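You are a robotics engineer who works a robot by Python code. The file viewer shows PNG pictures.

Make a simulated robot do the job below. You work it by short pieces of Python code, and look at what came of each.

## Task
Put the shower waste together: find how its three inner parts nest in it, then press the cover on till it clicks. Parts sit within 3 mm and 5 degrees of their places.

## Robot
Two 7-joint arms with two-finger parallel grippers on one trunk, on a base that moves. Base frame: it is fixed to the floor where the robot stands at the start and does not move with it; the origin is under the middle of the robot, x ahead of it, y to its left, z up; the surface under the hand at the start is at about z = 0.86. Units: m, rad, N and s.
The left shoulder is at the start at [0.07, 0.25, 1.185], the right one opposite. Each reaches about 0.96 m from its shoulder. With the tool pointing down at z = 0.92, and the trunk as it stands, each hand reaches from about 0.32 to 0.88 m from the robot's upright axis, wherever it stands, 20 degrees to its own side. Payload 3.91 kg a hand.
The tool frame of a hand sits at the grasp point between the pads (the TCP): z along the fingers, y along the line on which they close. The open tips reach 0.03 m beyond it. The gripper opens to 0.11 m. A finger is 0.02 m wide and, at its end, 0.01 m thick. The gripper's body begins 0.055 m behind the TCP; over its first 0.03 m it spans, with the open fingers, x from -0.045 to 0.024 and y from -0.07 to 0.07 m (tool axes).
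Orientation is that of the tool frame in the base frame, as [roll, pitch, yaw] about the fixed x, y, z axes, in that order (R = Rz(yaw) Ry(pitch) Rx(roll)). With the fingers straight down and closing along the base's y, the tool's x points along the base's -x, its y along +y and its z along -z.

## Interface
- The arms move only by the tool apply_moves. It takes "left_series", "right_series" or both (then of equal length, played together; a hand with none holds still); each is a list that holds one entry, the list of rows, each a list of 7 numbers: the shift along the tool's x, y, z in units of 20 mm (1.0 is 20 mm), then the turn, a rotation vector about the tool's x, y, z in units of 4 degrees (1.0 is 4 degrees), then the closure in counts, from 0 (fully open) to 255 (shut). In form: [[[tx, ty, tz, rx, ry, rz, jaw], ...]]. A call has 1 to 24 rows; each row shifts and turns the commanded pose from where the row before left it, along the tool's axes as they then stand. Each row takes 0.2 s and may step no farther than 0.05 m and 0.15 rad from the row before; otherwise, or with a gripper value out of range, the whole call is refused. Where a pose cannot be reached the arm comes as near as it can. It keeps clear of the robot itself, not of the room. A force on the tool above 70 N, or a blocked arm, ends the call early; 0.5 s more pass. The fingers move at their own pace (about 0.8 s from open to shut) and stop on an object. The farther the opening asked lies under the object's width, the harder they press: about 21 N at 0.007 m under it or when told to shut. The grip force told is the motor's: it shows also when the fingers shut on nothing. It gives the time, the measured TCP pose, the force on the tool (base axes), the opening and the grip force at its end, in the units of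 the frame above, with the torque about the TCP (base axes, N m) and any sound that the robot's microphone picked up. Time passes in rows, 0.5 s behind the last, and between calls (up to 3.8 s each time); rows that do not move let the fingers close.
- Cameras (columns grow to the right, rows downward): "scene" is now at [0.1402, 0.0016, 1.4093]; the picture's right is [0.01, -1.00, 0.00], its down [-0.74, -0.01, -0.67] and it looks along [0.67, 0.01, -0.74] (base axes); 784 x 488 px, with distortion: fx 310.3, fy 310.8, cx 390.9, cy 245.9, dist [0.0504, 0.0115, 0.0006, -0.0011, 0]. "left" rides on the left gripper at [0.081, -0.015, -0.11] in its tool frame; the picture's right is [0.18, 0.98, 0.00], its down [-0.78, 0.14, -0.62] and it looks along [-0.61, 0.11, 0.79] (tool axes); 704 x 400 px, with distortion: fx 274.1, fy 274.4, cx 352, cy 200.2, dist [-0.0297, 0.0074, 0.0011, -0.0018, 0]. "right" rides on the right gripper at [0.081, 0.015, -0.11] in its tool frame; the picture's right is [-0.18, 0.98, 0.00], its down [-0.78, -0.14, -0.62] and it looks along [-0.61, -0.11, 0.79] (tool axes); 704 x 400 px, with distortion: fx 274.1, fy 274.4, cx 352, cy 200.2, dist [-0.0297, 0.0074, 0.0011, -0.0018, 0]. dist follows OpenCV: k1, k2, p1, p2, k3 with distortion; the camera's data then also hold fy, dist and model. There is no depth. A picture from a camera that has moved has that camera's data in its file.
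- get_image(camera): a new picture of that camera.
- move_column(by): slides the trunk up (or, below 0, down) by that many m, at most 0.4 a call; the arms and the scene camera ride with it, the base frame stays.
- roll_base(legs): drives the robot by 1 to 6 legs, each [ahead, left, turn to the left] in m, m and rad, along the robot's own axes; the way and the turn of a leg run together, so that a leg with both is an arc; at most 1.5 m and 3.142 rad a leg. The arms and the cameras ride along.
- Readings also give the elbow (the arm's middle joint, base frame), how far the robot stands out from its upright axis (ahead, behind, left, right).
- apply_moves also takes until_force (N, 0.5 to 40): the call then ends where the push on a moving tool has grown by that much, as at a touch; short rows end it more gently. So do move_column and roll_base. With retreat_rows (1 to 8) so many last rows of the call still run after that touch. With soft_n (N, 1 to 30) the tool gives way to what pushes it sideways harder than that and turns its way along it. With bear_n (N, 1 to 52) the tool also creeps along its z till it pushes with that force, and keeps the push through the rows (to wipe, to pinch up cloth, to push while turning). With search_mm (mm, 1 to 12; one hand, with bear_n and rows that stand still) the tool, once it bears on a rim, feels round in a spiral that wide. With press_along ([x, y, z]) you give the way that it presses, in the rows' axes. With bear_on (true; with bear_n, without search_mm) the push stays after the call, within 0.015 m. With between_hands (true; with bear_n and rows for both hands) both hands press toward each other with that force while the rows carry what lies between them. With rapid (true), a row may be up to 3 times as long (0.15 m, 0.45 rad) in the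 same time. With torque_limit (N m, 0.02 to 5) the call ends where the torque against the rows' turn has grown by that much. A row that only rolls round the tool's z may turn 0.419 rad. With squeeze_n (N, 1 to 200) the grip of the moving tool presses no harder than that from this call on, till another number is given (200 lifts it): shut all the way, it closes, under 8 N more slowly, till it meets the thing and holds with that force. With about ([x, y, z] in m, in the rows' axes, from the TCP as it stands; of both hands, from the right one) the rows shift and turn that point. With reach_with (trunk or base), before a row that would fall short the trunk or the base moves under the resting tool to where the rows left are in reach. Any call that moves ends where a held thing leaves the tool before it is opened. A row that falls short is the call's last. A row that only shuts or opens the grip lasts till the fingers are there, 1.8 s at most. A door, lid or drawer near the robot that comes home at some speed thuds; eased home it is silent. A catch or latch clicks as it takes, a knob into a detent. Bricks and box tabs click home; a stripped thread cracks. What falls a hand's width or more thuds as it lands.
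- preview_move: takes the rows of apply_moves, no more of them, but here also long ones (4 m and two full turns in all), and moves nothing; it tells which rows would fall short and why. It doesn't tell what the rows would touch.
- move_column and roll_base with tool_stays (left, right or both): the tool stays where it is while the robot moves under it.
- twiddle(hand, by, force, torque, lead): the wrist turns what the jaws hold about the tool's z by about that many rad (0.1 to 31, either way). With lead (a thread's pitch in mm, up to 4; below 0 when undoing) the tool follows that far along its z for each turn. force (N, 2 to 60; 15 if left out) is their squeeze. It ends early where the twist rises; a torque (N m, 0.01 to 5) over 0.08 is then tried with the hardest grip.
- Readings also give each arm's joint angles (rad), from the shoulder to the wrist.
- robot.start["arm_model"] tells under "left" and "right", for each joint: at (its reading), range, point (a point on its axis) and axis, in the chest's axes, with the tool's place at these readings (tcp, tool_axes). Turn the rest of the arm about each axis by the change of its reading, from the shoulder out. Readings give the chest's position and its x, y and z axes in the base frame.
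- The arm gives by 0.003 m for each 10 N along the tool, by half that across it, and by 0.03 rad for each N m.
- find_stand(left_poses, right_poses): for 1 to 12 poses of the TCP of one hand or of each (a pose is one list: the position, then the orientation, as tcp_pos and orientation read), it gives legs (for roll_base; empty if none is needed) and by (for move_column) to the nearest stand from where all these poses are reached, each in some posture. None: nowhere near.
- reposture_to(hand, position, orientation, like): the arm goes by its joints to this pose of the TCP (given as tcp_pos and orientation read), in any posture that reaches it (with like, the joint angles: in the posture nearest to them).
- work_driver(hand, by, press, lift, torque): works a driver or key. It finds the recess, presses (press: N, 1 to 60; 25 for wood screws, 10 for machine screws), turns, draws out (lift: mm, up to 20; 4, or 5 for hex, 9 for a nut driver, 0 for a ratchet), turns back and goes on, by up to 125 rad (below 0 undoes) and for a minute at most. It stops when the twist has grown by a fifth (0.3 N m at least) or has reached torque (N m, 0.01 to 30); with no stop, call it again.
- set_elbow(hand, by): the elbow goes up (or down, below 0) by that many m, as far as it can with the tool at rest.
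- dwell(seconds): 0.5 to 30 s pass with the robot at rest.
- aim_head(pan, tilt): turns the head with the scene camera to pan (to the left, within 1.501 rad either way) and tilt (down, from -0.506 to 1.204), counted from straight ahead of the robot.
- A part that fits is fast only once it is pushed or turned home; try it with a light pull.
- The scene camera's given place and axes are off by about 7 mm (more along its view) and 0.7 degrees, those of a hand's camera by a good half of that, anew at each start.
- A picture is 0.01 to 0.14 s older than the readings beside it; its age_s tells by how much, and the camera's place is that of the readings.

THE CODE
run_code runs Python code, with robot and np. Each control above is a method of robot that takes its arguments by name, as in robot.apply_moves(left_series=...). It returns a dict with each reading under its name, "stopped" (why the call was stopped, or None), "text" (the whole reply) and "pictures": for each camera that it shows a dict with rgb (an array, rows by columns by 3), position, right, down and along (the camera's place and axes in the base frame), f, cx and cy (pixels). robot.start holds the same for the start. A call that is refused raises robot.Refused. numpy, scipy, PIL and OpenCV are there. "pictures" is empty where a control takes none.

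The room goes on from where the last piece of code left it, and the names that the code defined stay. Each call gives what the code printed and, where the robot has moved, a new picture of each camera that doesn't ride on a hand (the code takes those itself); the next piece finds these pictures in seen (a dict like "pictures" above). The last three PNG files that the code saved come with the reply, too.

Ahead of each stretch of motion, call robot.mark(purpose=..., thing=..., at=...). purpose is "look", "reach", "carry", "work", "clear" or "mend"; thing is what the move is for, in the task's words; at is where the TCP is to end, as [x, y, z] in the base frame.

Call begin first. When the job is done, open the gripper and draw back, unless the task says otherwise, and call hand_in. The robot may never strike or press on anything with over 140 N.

Request:
begin()

```text
The code runs in /workdir/runs/start0.
clock: 0.0
left_tcp_pos: [0.5572, 0.2333, 1.1944]
left_orientation: [3.141, -0.002, 3.141]
left_wrist_force: [0.4, -0.4, 0.1]
left_moment: [0.0, -0.01, -0.02]
left_gripper_width: 0.1101
left_finger_force: 0.0
left_joint angles: [1.677, 0.763, -1.176, 1.759, -1.396, 2.011, -2.089]
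left_elbow: [0.3702, 0.5125, 1.2247]
right_tcp_pos: [0.3957, -0.1508, 1.139]
right_orientation: [-3.141, -0.001, 3.141]
right_wrist_force: [0.3, 0.1, -0.7]
right_moment: [0.0, -0.01, 0.0]
right_gripper_width: 0.1101
right_finger_force: 0.1
right_joint angles: [1.484, 0.672, -0.998, 2.262, -1.281, 2.009, -1.506]
right_elbow: [0.3953, -0.4865, 1.169]
trunk travel left (down, up): [-0.62, 0.32]
robot x, y, heading: [0.0027, 0.0009, 0.004]
stands out: [0.612, 0.29, 0.596, 0.568]
chest position: [0.0044, 0.0013, 1.1849]
chest axes: [[1.0, 0.0, -0.0038], [0.0, 1.0, -0.0002], [0.0038, 0.0002, 1.0]]
head pan, tilt: [0.014, 0.827]
at 0 s; pictures: scene
```

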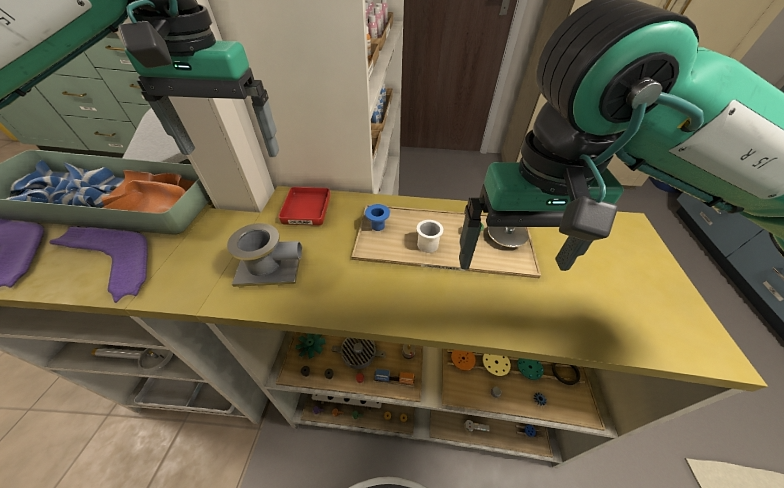

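```python
from PIL import Image
import cv2, json
print(robot.start.keys())
print(robot.start['arm_model'])
def save(p,name,crop=None,s=1):
    im=Image.fromarray(np.asarray(p['rgb']).astype(np.uint8))
    if crop: im=im.crop(crop)
    if s!=1: im=im.resize((int(im.width*s),int(im.height*s)),Image.BICUBIC)
    im.save(name)
S=robot.get_image(camera='scene'); print(S['text']); S=S['pictures']['scene']
L=robot.get_image(camera='left')['pictures']['left']
R=robot.get_image(camera='right')['pictures']['right']
print({k:v for k,v in S.items() if k!='rgb'})
print({k:v for k,v in L.items() if k!='rgb'})
print({k:v for k,v in R.items() if k!='rgb'})
save(S,'s.png',(200,170,580,310),4)
save(L,'l.png',None,2)
save(R,'r.png',None,2)
```

```text
dict_keys(['stopped', 'text', 'clock', 'left_tcp_pos', 'left_orientation', 'left_wrist_force', 'left_moment', 'left_gripper_width', 'left_finger_force', 'left_joint angles', 'left_elbow', 'right_tcp_pos', 'right_orientation', 'right_wrist_force', 'right_moment', 'right_gripper_width', 'right_finger_force', 'right_joint angles', 'right_elbow', 'trunk travel left (down, up)', 'robot x, y, heading', 'stands out', 'chest position', 'chest axes', 'head pan, tilt', 'pictures', 'arm_model'])
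{'left': {'at': [1.67726, 0.76288, -1.17653, 1.75982, -1.39557, 2.01097, -2.08968], 'range': [[-1.15192, 2.96706], [-0.40143, 2.56563], [-2.56563, 2.56563], [0.03491, 2.51327], [-2.86234, 2.86234], [-2.00713, 2.00713], [-3.00197, 3.00197]], 'point': [[0.0654, 0.1741, 0.0006], [0.0654, 0.2497, 0.0006], [0.1517, 0.3327, 0.0102], [0.3647, 0.5128, 0.0416], [0.4338, 0.4309, 0.0956], [0.5461, 0.2333, 0.2036], [0.5465, 0.2333, 0.1486]], 'axis': [[0.0, -1.0, -0.0002], [-0.1102, -0.0002, 0.9939], [-0.7184, -0.691, -0.0798], [0.3656, -0.2775, -0.8885], [-0.4463, 0.7854, -0.4289], [0.868, 0.4964, 0.0058], [-0.0066, -0.0002, 1.0]], 'slides': [False, False, False, False, False, False, False], 'tcp': [0.5474, 0.2333, 0.0136], 'tool_axes': [[-1.0, -0.0005, -0.0066], [-0.0005, 1.0, 0.0002], [0.0066, 0.0002, -1.0]]}, 'right': {'at': [1.48301, 0.6716, -0.99815, 2.26177, -1.28072, 2.0094, -1.50709], 'range': [[-1.15192, 2.96706], [-0.40143, 2.56563], [-2.56563, 2.56563], [0.03491, 2.51327], [-2.86234, 2.86234], [-2.00713, 2.00713], [-3.00197, 3.00197]], 'point': [[0.0654, -0.1747, 0.0005], [0.0654, -0.2503, 0.0005], [0.159, -0.3249, -0.0074], [0.3888, -0.486, -0.0159], [0.4009, -0.3803, 0.0397], [0.3856, -0.1529, 0.1464], [0.386, -0.1529, 0.0914]], 'axis': [[0.0, -1.0, -0.0002], [-0.0839, 0.0002, -0.9965], [0.78, -0.6223, -0.0658], [-0.2655, -0.4243, 0.8657], [-0.0605, 0.9035, 0.4243], [-0.998, -0.0636, -0.0068], [0.0068, 0.0, -1.0]], 'slides': [False, False, False, False, False, False, False], 'tcp': [0.3869, -0.1529, -0.0436], 'tool_axes': [[-1.0, 0.0001, -0.0068], [0.0001, 1.0, 0.0], [0.0068, 0.0, -1.0]]}}
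taken
{'position': array([0.1402, 0.0016, 1.4093]), 'right': array([ 1.480e-02, -9.999e-01,  2.000e-04]), 'down': array([-0.7388, -0.0111, -0.6738]), 'along': array([ 0.6737,  0.0099, -0.7389]), 'f': 310.3, 'cx': 390.9, 'cy': 245.9, 'fy': 310.8, 'dist': array([ 0.0504,  0.0115,  0.0006, -0.0011,  0.    ]), 'model': 'radial', 'age_s': 0.093}
{'position': array([0.4772, 0.2205, 1.3035]), 'right': array([-1.796e-01,  9.837e-01,  9.000e-04]), 'down': array([0.7766, 0.1413, 0.6139]), 'along': array([ 0.6038,  0.111 , -0.7893]), 'f': 274.1, 'cx': 352.0, 'cy': 200.2, 'fy': 274.4, 'dist': array([-0.0297,  0.0074,  0.0011, -0.0018,  0.    ]), 'model': 'radial', 'age_s': 0.119}
{'position': array([ 0.3139, -0.1377,  1.2493]), 'right': array([1.797e-01, 9.838e-01, 1.000e-04]), 'down': array([ 0.7764, -0.1418,  0.6142]), 'along': array([ 0.6042, -0.1103, -0.7892]), 'f': 274.1, 'cx': 352.0, 'cy': 200.2, 'fy': 274.4, 'dist': array([-0.0297,  0.0074,  0.0011, -0.0018,  0.    ]), 'model': 'radial', 'age_s': 0.115}
at 0 s; pictures: s.png, l.png, r.png
```

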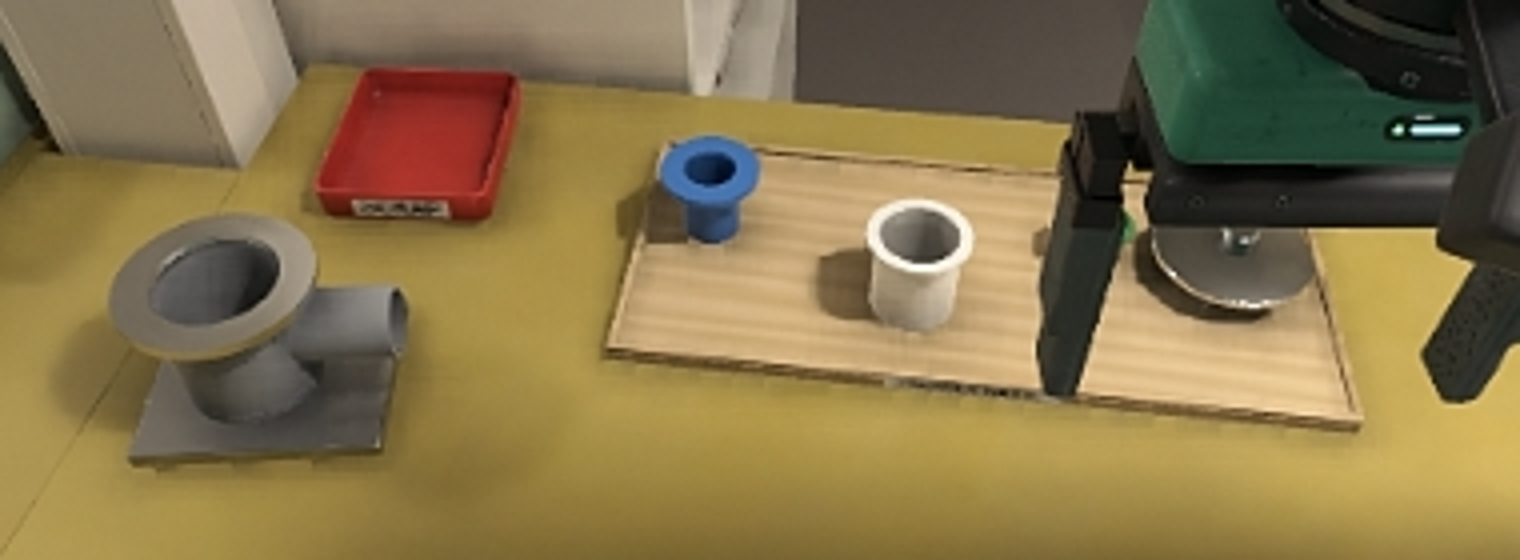

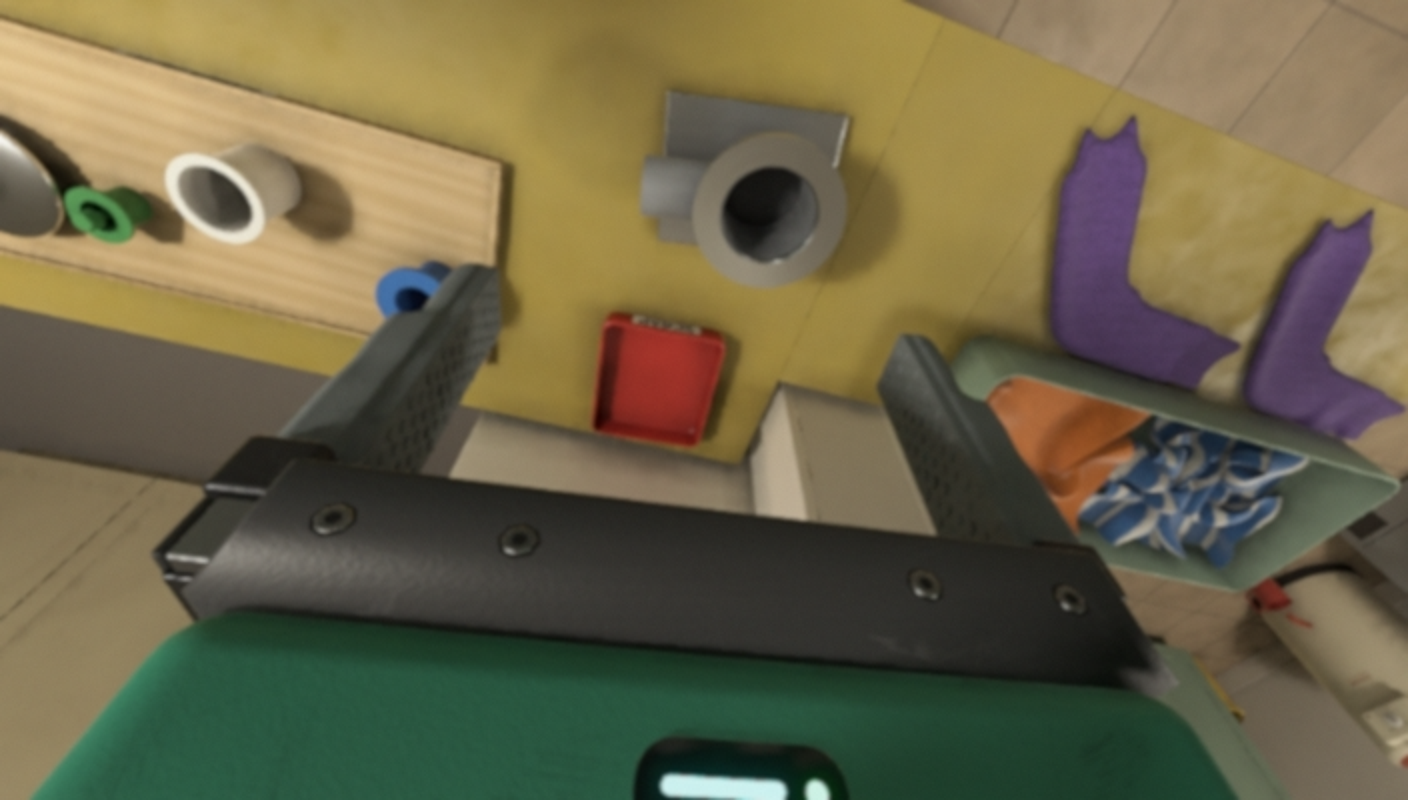

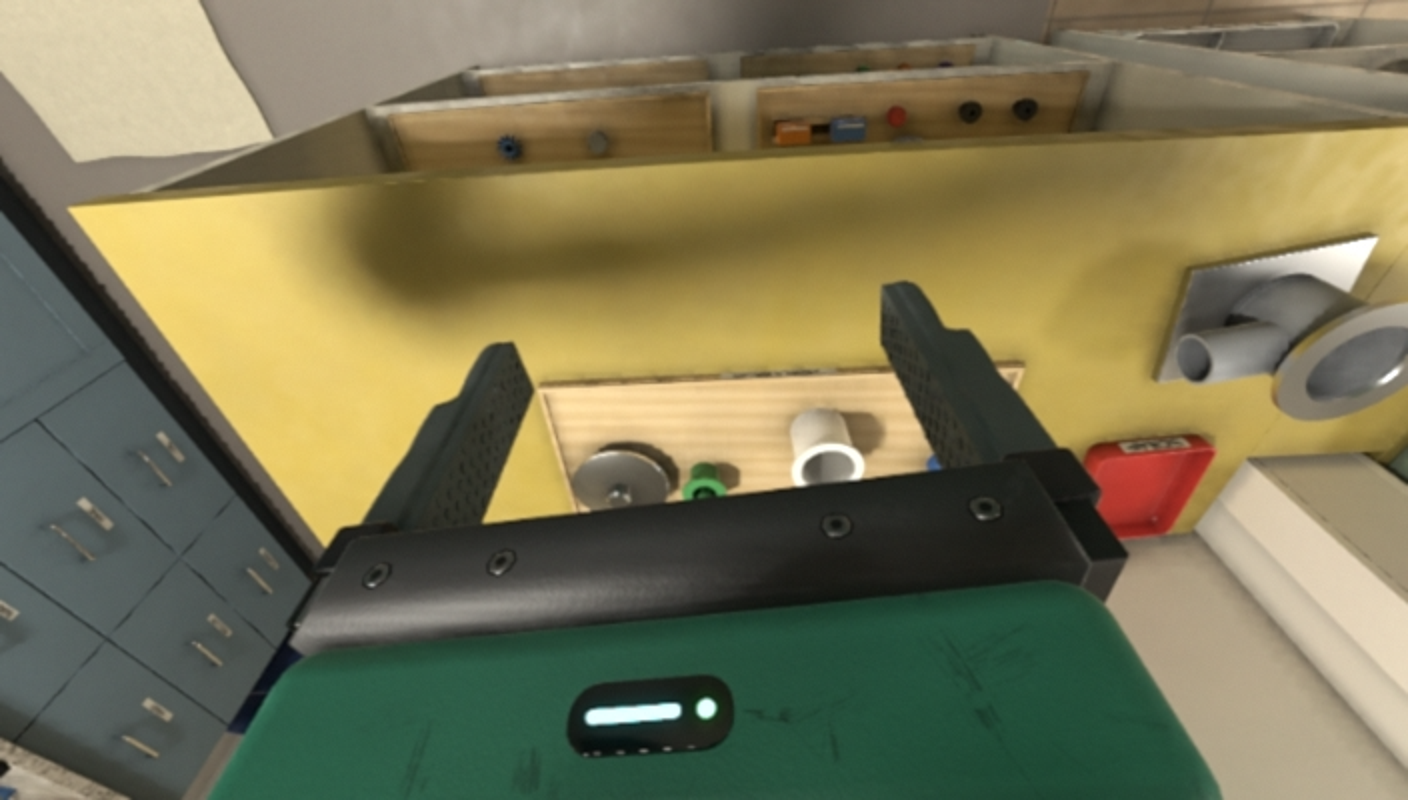

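```python
from scipy.spatial.transform import Rotation as Rot
from scipy.optimize import least_squares
def shot(cam,n=6):
    ps=[robot.get_image(camera=cam)['pictures'][cam] for _ in range(n)]
    p=dict(ps[-1]); p['rgb']=np.mean([np.asarray(q['rgb'],float) for q in ps],0)
    return p
def K(p): return np.array([[p['f'],0,p['cx']],[0,p.get('fy',p['f']),p['cy']],[0,0,1.]])
def Rc(p): return np.array([p['right'],p['down'],p['along']]).T
def ray(p,uv):
    uv=np.array(uv,float).reshape(-1,1,2)
    n=cv2.undistortPoints(uv,K(p),np.array(p['dist'],float)).reshape(-1,2)
    d=np.c_[n,np.ones(len(n))]@Rc(p).T
    return d/np.linalg.norm(d,axis=1)[:,None]
def onz(p,uv,z):
    d=ray(p,uv); o=np.array(p['position'])
    return (o+d*((z-o[2])/d[:,2])[:,None]).squeeze()
def proj(p,X):
    X=np.array(X,float).reshape(-1,3)
    c=(X-np.array(p['position']))@np.linalg.inv(Rc(p)).T
    uv,_=cv2.projectPoints(c,np.zeros(3),np.zeros(3),K(p),np.array(p['dist'],float))
    return uv.reshape(-1,2)
def tri(obs):
    A=np.zeros((3,3));b=np.zeros(3)
    for p,uv in obs:
        d=ray(p,uv)[0];M=np.eye(3)-np.outer(d,d);A+=M;b+=M@np.array(p['position'])
    X=np.linalg.solve(A,b)
    return X,[np.round(proj(p,X)[0]-uv,1) for p,uv in obs]
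S0=shot('scene');L0=shot('left');R0=shot('right')
save(L0,'l1.png',(0,40,260,180),6)
save(L0,'l2.png',(300,30,450,160),7)
save(R0,'r1.png',(260,170,500,270),6)
```

```text
at 0 s; pictures: l1.png, l2.png, r1.png
```

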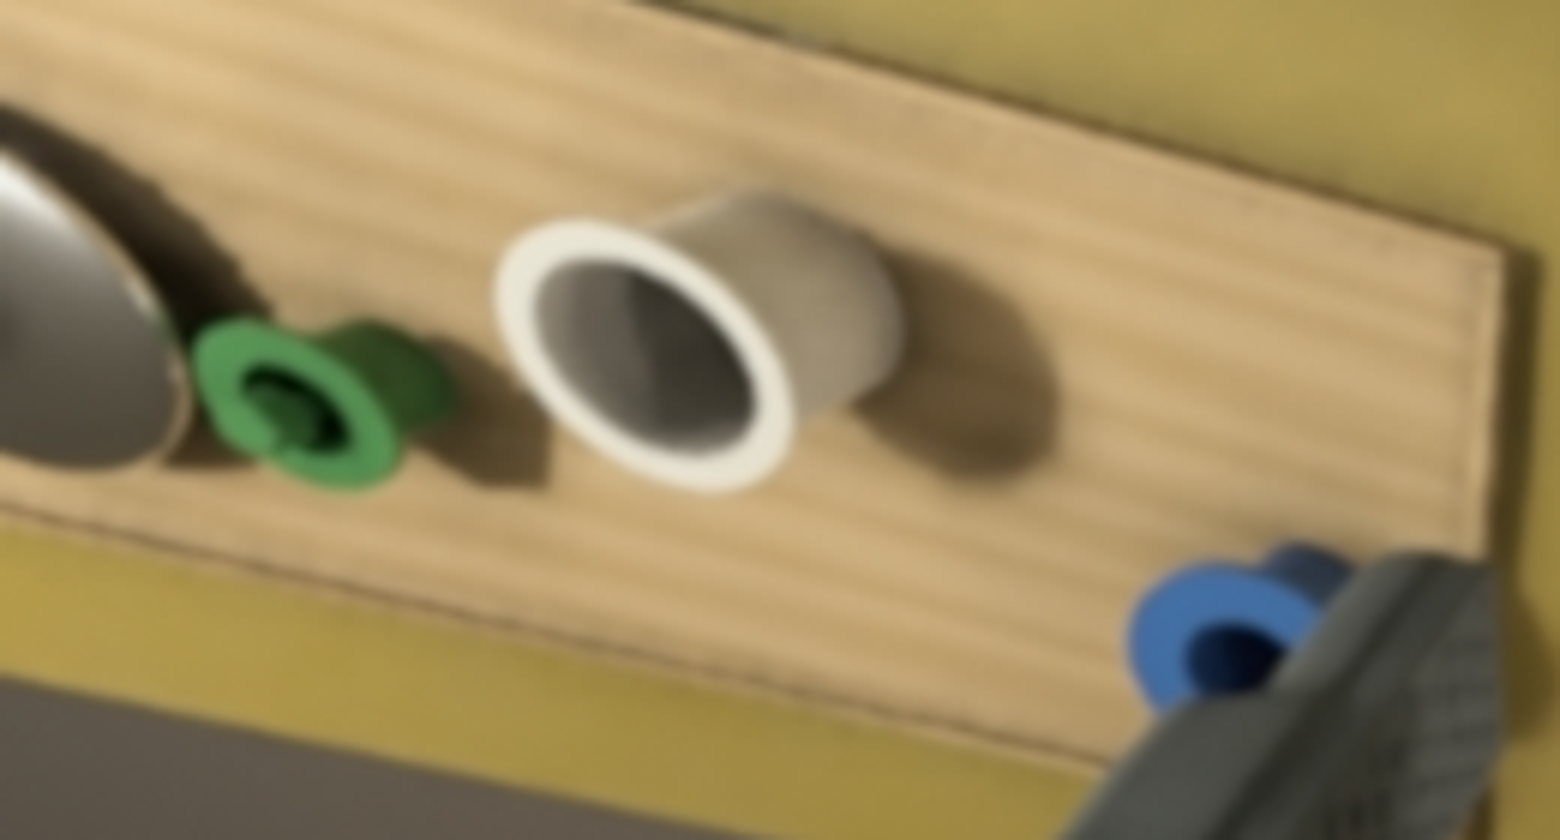

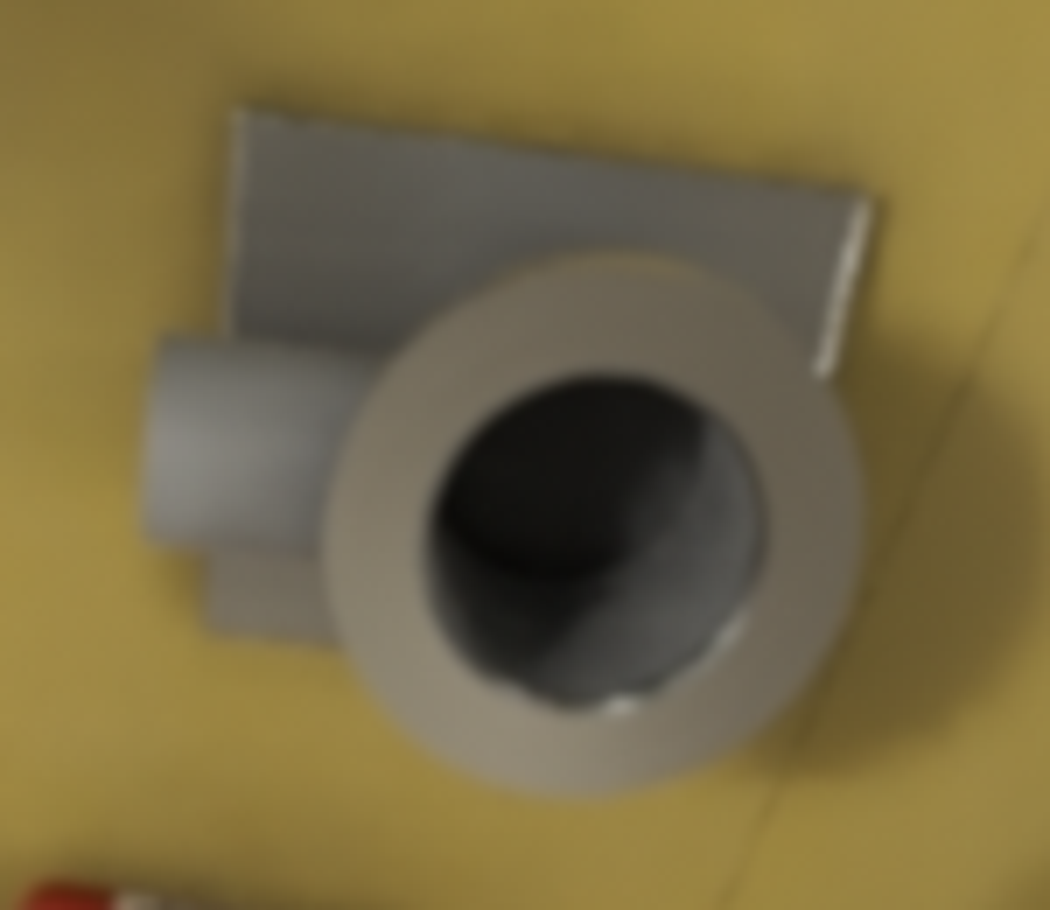

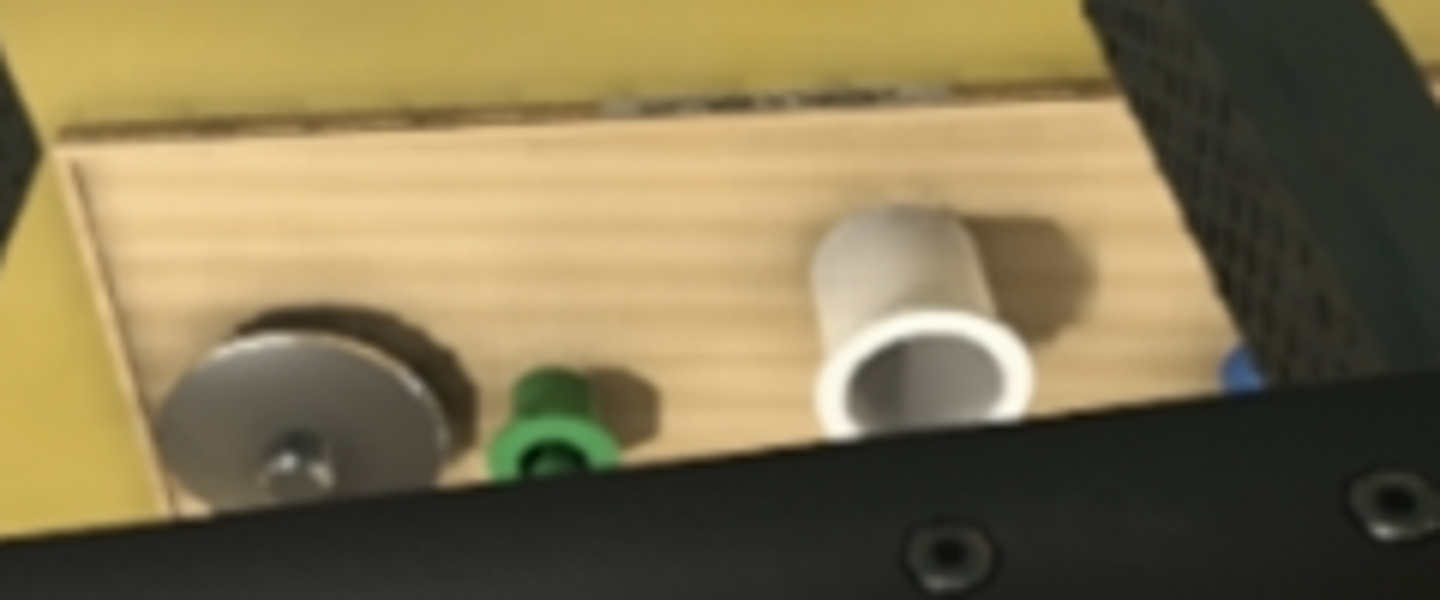

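```python
def c2(crop,s,uv): return ((uv[0]+.5)/s+crop[0]-.5,(uv[1]+.5)/s+crop[1]-.5)
cs=(200,170);cl1=(0,40);cl2=(300,30);cr=(260,170)
print('body top',tri([(S0,c2(cs,4,(213,282))),(L0,c2(cl2,7,(597,538))),(R0,(1357/2,366/2))]))
print('cup top',tri([(S0,c2(cs,4,(919,235))),(L0,c2(cl1,6,(646,356))),(R0,c2(cr,6,(924,386)))]))
print('blue top',tri([(S0,c2(cs,4,(710,169))),(L0,c2(cl1,6,(1235,660)))]))
print('green top',tri([(L0,c2(cl1,6,(297,407))),(R0,c2(cr,6,(555,462)))]))
print('cover knob',tri([(S0,c2(cs,4,(1238,247))),(R0,c2(cr,6,(300,445)))]))
print('plate corner',tri([(S0,c2(cs,4,(381,447))),(L0,c2(cl2,7,(237,108))),(R0,(1189/2,269/2))]))
print('plate corner',tri([(S0,c2(cs,4,(131,458))),(L0,c2(cl2,7,(870,198))),(R0,(1378/2,236/2))]))
print('tray corner',tri([(S0,c2(cs,4,(607,346))),(L0,c2(cl1,6,(1503,250))),(R0,(1024/2,365/2))]))
print('tray corner',tri([(S0,c2(cs,4,(1361,421))),(R0,c2(cr,6,(55,148)))]))
save(S0,'s1.png',(215,210,315,295),10)
save(S0,'s2.png',(350,190,550,280),7)
save(R0,'r2.png',(560,100,704,230),7)
```

```text
body top (array([0.59894809, 0.29188852, 0.92921366]), [array([ 4.6, -3. ]), array([1.8, 3.1]), array([ 5.3, -7.8])])
cup top (array([ 0.65300561, -0.0884448 ,  0.91779627]), [array([ 4.3, -3. ]), array([ 4.3, -1.4]), array([ 3.2, -2.4])])
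blue top (array([0.70523681, 0.03855544, 0.91991228]), [array([ 1.8, -2.9]), array([ 3.8, -3.8])])
green top (array([ 0.69582142, -0.20732047,  0.89382047]), [array([ 0.1, -0.2]), array([-0. ,  0.2])])
cover knob (array([ 0.7989532 , -0.33660127,  0.76299974]), [array([ 0.1, -1.6]), array([-0.2, -1.9])])
plate corner (array([0.54733895, 0.20997455, 0.85266236]), [array([ 4.1, -2.8]), array([2.4, 2.1]), array([ 3.8, -5.9])])
plate corner (array([0.54115302, 0.34473937, 0.85129679]), [array([ 3.6, -3.3]), array([1., 3.]), array([ 4.5, -8. ])])
tray corner (array([0.61580273, 0.09157657, 0.86017664]), [array([ 4.1, -2.7]), array([3.2, 0.5]), array([ 3. , -3.9])])
tray corner (array([ 0.67565887, -0.40964407,  0.70700654]), [array([1.2, 0.6]), array([1.3, 0.5])])
at 0 s; pictures: s1.png, s2.png, r2.png
```

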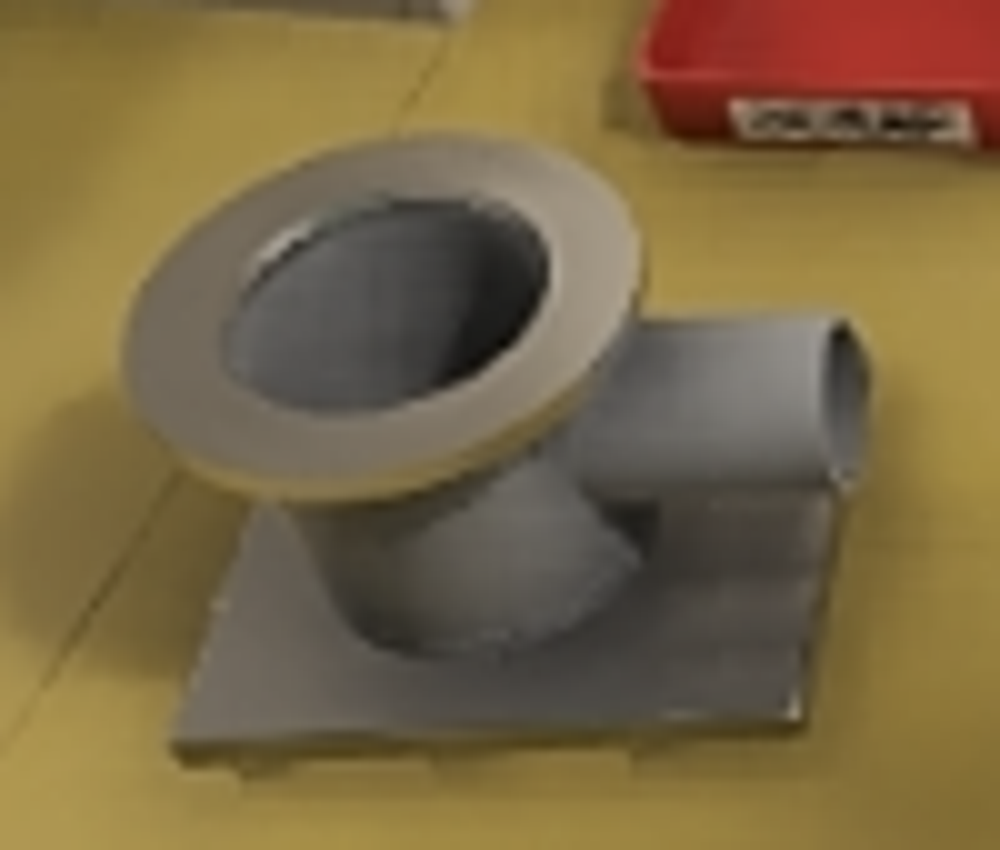

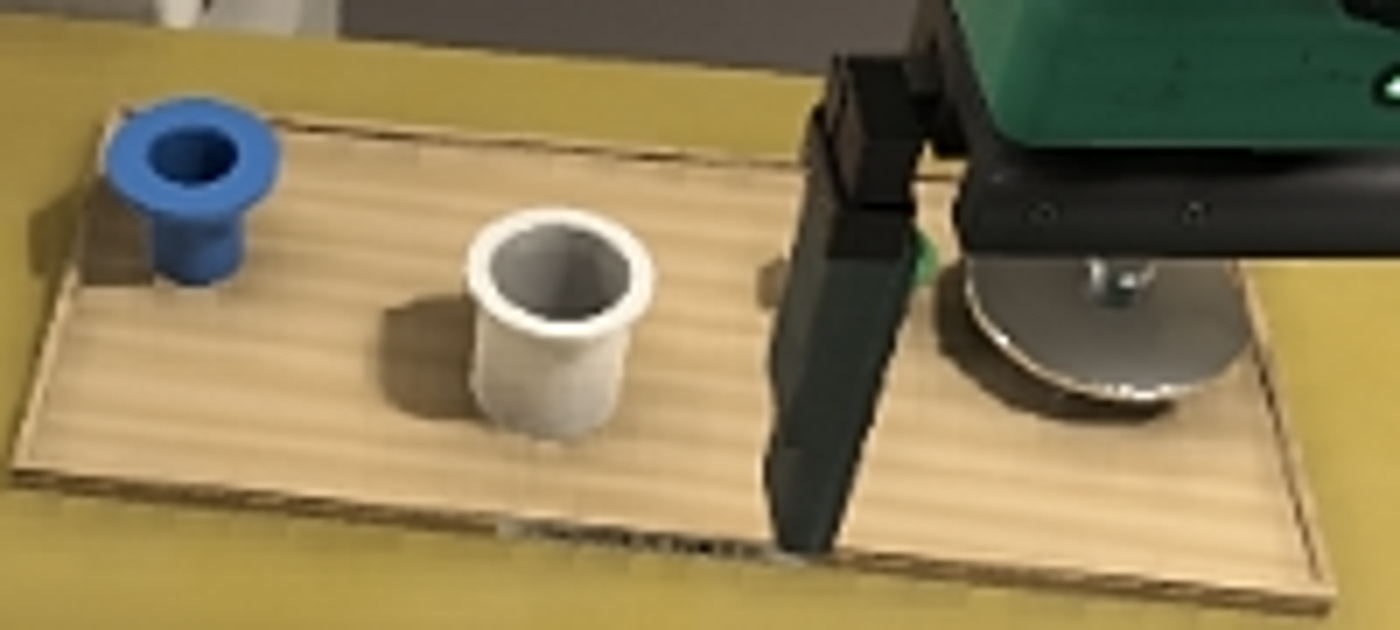

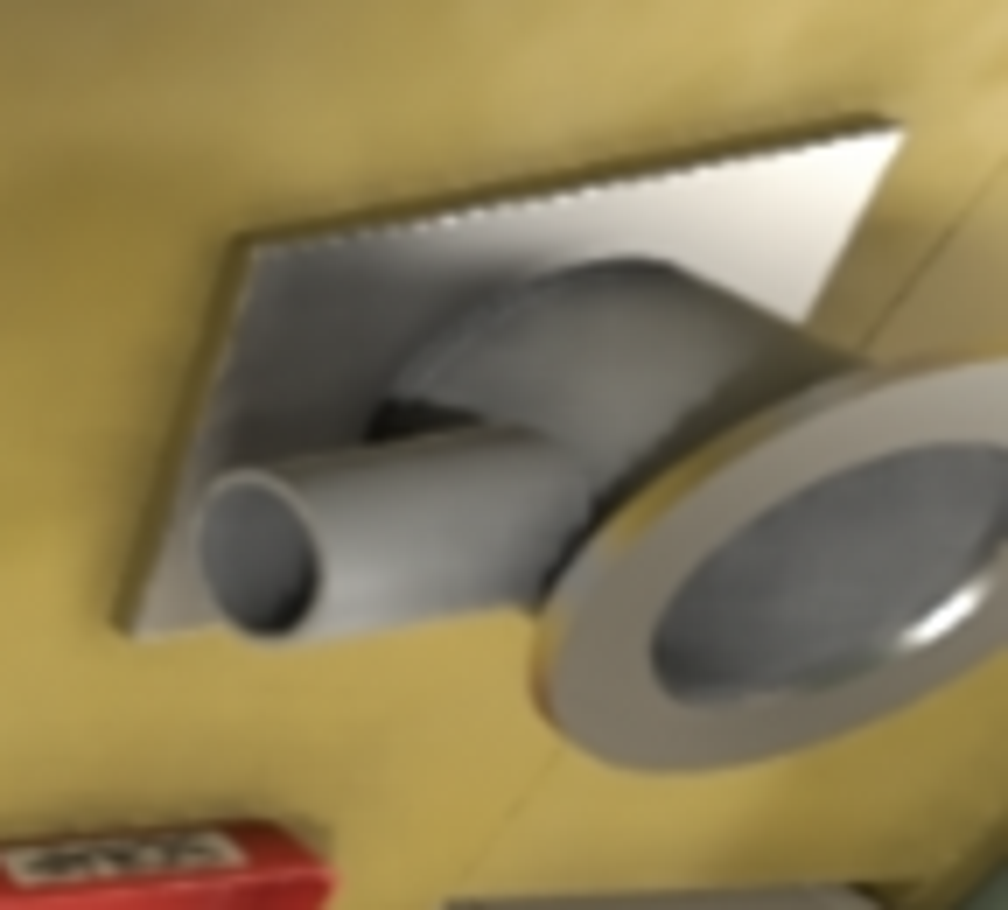

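```python
from scipy.ndimage import map_coordinates, gaussian_filter
from PIL import ImageDraw
def circ(c,r,a): return np.c_[c[0]+r*np.cos(a),c[1]+r*np.sin(a),np.full(len(a),c[2])]
def fitc(P):
    A=np.c_[2*P[:,0],2*P[:,1],np.ones(len(P))];b=(P[:,:2]**2).sum(1)
    s=np.linalg.lstsq(A,b,rcond=None)[0];x0=[s[0],s[1],np.sqrt(s[2]+s[0]**2+s[1]**2)]
    r=least_squares(lambda x:np.hypot(P[:,0]-x[0],P[:,1]-x[1])-x[2],x0,loss='soft_l1',f_scale=3e-4)
    return r.x,r.fun
def edges(p,c,r,w=2.5,angs=None,minm=3):
    a=np.radians(np.arange(0,360,5)) if angs is None else np.radians(np.array(angs,float))
    uv=proj(p,circ(c,r,a));t=proj(p,circ(c,r,a+1e-3))-uv;t/=np.linalg.norm(t,axis=1)[:,None]
    n=np.c_[t[:,1],-t[:,0]];s=np.arange(-w,w+.01,.1);out=[]
    im=np.asarray(p['rgb'],float);H,W=im.shape[:2]
    if '_sm' not in p: p['_sm']=[gaussian_filter(im[...,k],0.6) for k in range(3)]
    for u,nn,tt in zip(uv,n,t):
        if not(3<u[0]<W-4 and 3<u[1]<H-4): continue
        g=0
        for k in range(3):
            gg=0
            for o in(-.7,0,.7):
                q1=u+np.outer(s+.5,nn)+o*tt;q0=u+np.outer(s-.5,nn)+o*tt
                gg=gg+(map_coordinates(p['_sm'][k],[q1[:,1],q1[:,0]],order=1)-map_coordinates(p['_sm'][k],[q0[:,1],q0[:,0]],order=1))/3
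            g=g+gg**2
        g=np.sqrt(g);i=g.argmax()
        if 0<i<len(s)-1 and g[i]>minm:
            m=(g>0.8*g[i])&(abs(s-s[i])<1.2);ww=(g-0.8*g[i])*m
            out.append(u+nn*(s*ww).sum()/ww.sum())
    return np.array(out)
def refine(p,pts,z,w=2.,angs=None,it=3,minm=3):
    x,_=fitc(onz(p,pts,z))
    for _ in range(it):
        e=edges(p,[x[0],x[1],z],x[2],w,angs,minm);x,f=fitc(onz(p,e,z))
    keep=abs(f)<max(2.5*1.48*np.median(abs(f)),1e-4)
    return x,e[keep],np.std(f[keep])
def show(p,name,crop,s,ptsl):
    im=Image.fromarray(np.clip(np.asarray(p['rgb']),0,255).astype(np.uint8)).crop(crop);im=im.resize((int(im.width*s),int(im.height*s)),Image.BICUBIC)
    d=ImageDraw.Draw(im)
    for j,pts in enumerate(ptsl):
        for u in pts:
            x,y=(u[0]+.5-crop[0])*s-.5,(u[1]+.5-crop[1])*s-.5
            d.ellipse([x-1.5,y-1.5,x+1.5,y+1.5],fill=['red','cyan','magenta','lime','orange'][j%5])
    im.save(name)
OBS=[]  # (picture, cam, circle name, edge points)
def add(p,cam,name,crop,s,pts,z,**k):
    x,e,sd=refine(p,[c2(crop,s,q) for q in pts],z,**k)
    print(cam,name,np.round(x[:2],4),'D',round(2*x[2],4),len(e),round(sd*1e3,2))
    OBS[:]=[o for o in OBS if not(o[0] is p and o[2]==name)]
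    OBS.append((p,cam,name,e));return e
s1=(215,210);s2=(350,190);r2=(560,100)
add(L0,'left','body_o',cl2,7,[(325,560),(620,255),(865,520),(570,800)],.93)
add(L0,'left','body_i',cl2,7,[(425,550),(610,372),(768,520),(590,712)],.93)
add(L0,'left','cup_o',cl1,6,[(495,300),(580,220),(795,410),(710,492),(720,283)],.918)
add(L0,'left','cup_i',cl1,6,[(535,310),(600,258),(757,400),(695,453)],.918)
add(L0,'left','green_o',cl1,6,[(193,360),(240,318),(402,450),(350,490),(340,362)],.9)
add(L0,'left','blue_o',cl1,6,[(1128,640),(1215,563),(1160,710),(1310,612)],.918,angs=range(140,330,5))
add(S0,'scene','body_o',s1,10,[(122,350),(440,130),(642,250),(320,487)],.93,angs=range(-80,120,5))
add(S0,'scene','body_i',s1,10,[(222,340),(420,195),(550,265),(330,413)],.93)
add(S0,'scene','cup_o',s2,7,[(466,270),(560,208),(655,275),(560,335)],.918)
add(S0,'scene','cup_i',s2,7,[(490,270),(560,223),(630,272),(560,319)],.918,w=1.3)
add(S0,'scene','blue_o',s2,7,[(105,158),(195,98),(282,155),(190,215)],.918)
add(S0,'scene','blue_i',s2,7,[(148,156),(195,126),(238,155),(190,186)],.918)
add(R0,'right','cup_o',cr,6,[(816,398),(930,310),(1033,380),(1015,420)],.918,angs=range(60,300,5))
add(R0,'right','cup_i',cr,6,[(845,395),(930,331),(1006,380),(980,417)],.918,angs=range(50,310,5),w=1.3)
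add(R0,'right','green_o',cr,6,[(490,462),(555,417),(620,455),(505,432)],.9,angs=range(90,290,5))
add(R0,'right','cover_o',cr,6,[(158,425),(295,330),(452,440),(200,500)],.885,angs=range(70,300,5))
add(R0,'right','body_o',r2,7,[(545,660),(660,772),(900,700),(750,440),(950,372)],.93)
add(R0,'right','body_i',r2,7,[(652,660),(720,705),(950,632),(800,495),(960,440)],.93)
show(S0,'s1.png',(215,190,470,295),6,[o[3] for o in OBS if o[0] is S0])
show(L0,'l1.png',(0,40,450,180),3.5,[o[3] for o in OBS if o[0] is L0])
show(R0,'r1.png',(270,120,704,270),3.5,[o[3] for o in OBS if o[0] is R0])
```

```text
left body_o [0.5975 0.2881] D 0.1061 62 0.24
left body_i [0.5971 0.2882] D 0.0657 72 0.78
left cup_o [ 0.6574 -0.0953] D 0.0626 68 0.23
left cup_i [ 0.6569 -0.0953] D 0.0454 72 0.22
left green_o [ 0.6932 -0.2016] D 0.0427 54 0.36
left blue_o [0.7183 0.0343] D 0.0614 29 0.33
scene body_o [0.5913 0.2986] D 0.1024 36 0.14
scene body_i [0.5903 0.2976] D 0.0629 71 0.84
scene cup_o [ 0.6434 -0.0782] D 0.0599 45 0.31
scene cup_i [ 0.643  -0.0782] D 0.0445 72 0.31
scene blue_o [0.6972 0.0429] D 0.06 63 0.82
scene blue_i [0.6974 0.0428] D 0.0296 68 0.28
right cup_o [ 0.6595 -0.0944] D 0.0616 45 0.3
right cup_i [ 0.6593 -0.0942] D 0.0445 47 0.13
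right green_o [ 0.6894 -0.2066] D 0.0419 30 0.31
right cover_o [ 0.6803 -0.2861] D 0.0943 37 1.0
right body_o [0.6114 0.2914] D 0.1032 41 0.15
right body_i [0.6114 0.292 ] D 0.0669 42 0.19
at 0 s; pictures: s1.png, l1.png, r1.png
```

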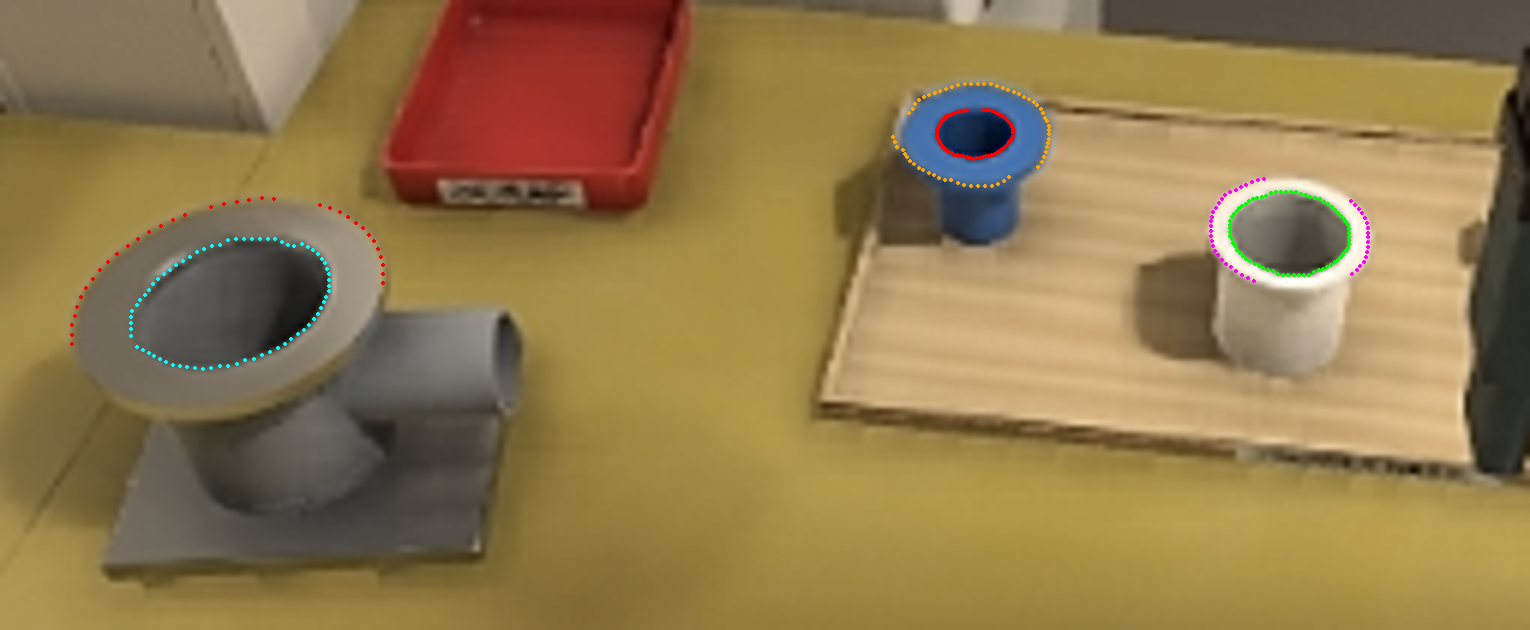

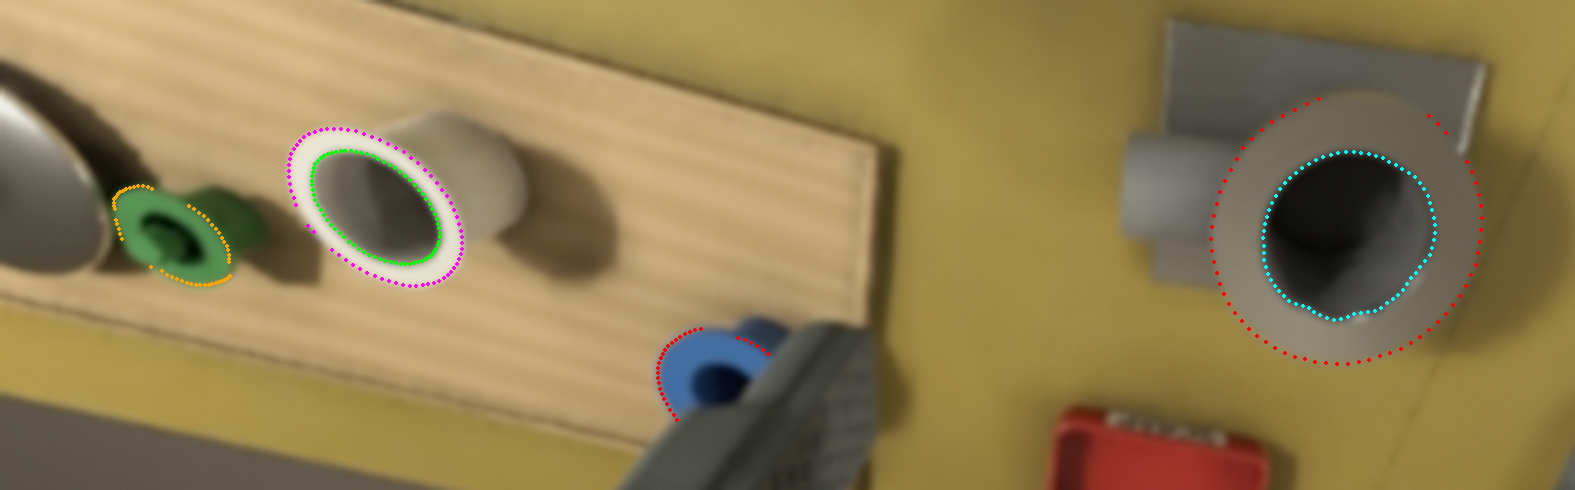

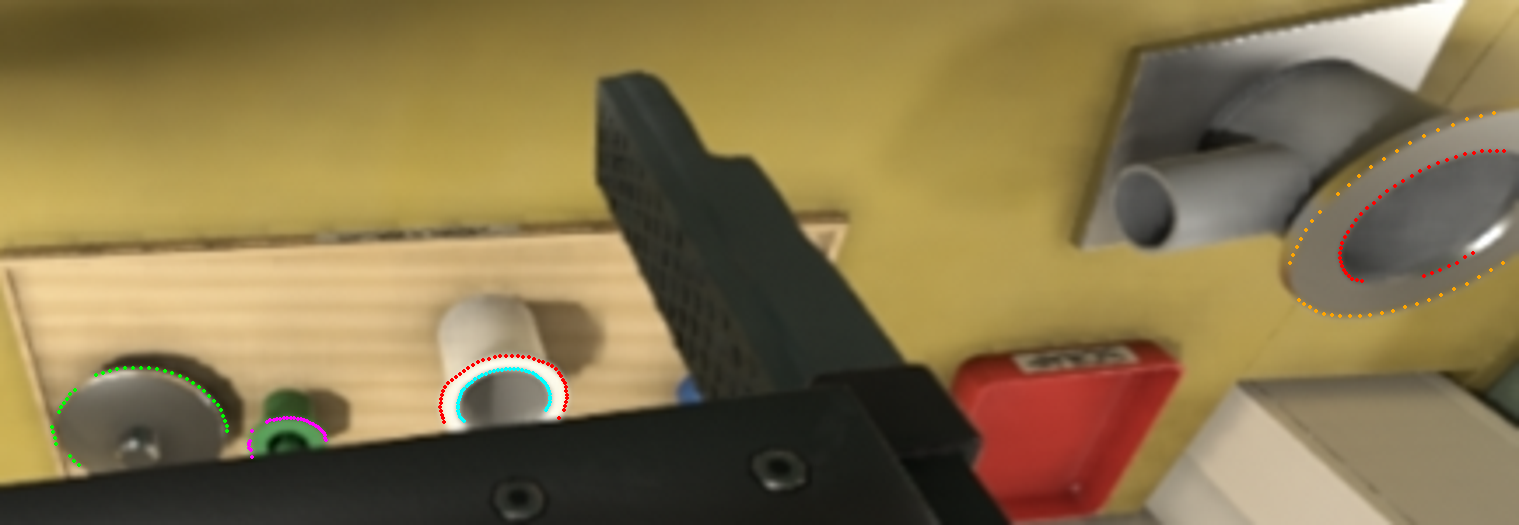

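```python
L0b=shot('left',16)
q=dict(L0b);q['rgb']=np.clip(255*(L0b['rgb']/120)**0.6,0,255)
save(q,'l2.png',(345,65,425,145),12)
for uv in [(765,388),(400,338),(210,318),(0,300)]: print('edge',onz(S0,[uv],.85))
for z in (.85,.86,.87): print(z,onz(L0,[c2(cl2,7,(550,580))],z),onz(L0,[c2(cl2,7,(470,548))],z))
o=[np.pi,0,np.pi]
print(robot.find_stand(right_poses=[[.6,.29,.93]+o,[.6,.29,1.05]+o,[.657,-.09,.92]+o,[.715,.035,.92]+o,[.68,-.285,.9]+o])['text'])
save(R0,'r2.png',(150,120,600,330),3.4)
```

```text
edge [ 0.34904995 -0.60180078  0.85      ]
edge [ 0.41239451 -0.01191309  0.85      ]
edge [0.45236979 0.3636555  0.85      ]
edge [0.49680955 0.76863571 0.85      ]
0.85 [0.63211201 0.29406082 0.85      ] [0.62801384 0.27348715 0.85      ]
0.86 [0.62869609 0.29243875 0.86      ] [0.62468829 0.27231875 0.86      ]
0.87 [0.62528016 0.29081668 0.87      ] [0.62136273 0.27115034 0.87      ]
legs: [[0.075, 0.075, 0.0], [0.0, 0.0, 0.262]]
by: 0.0
at 0 s; pictures: scene, l2.png, r2.png
```

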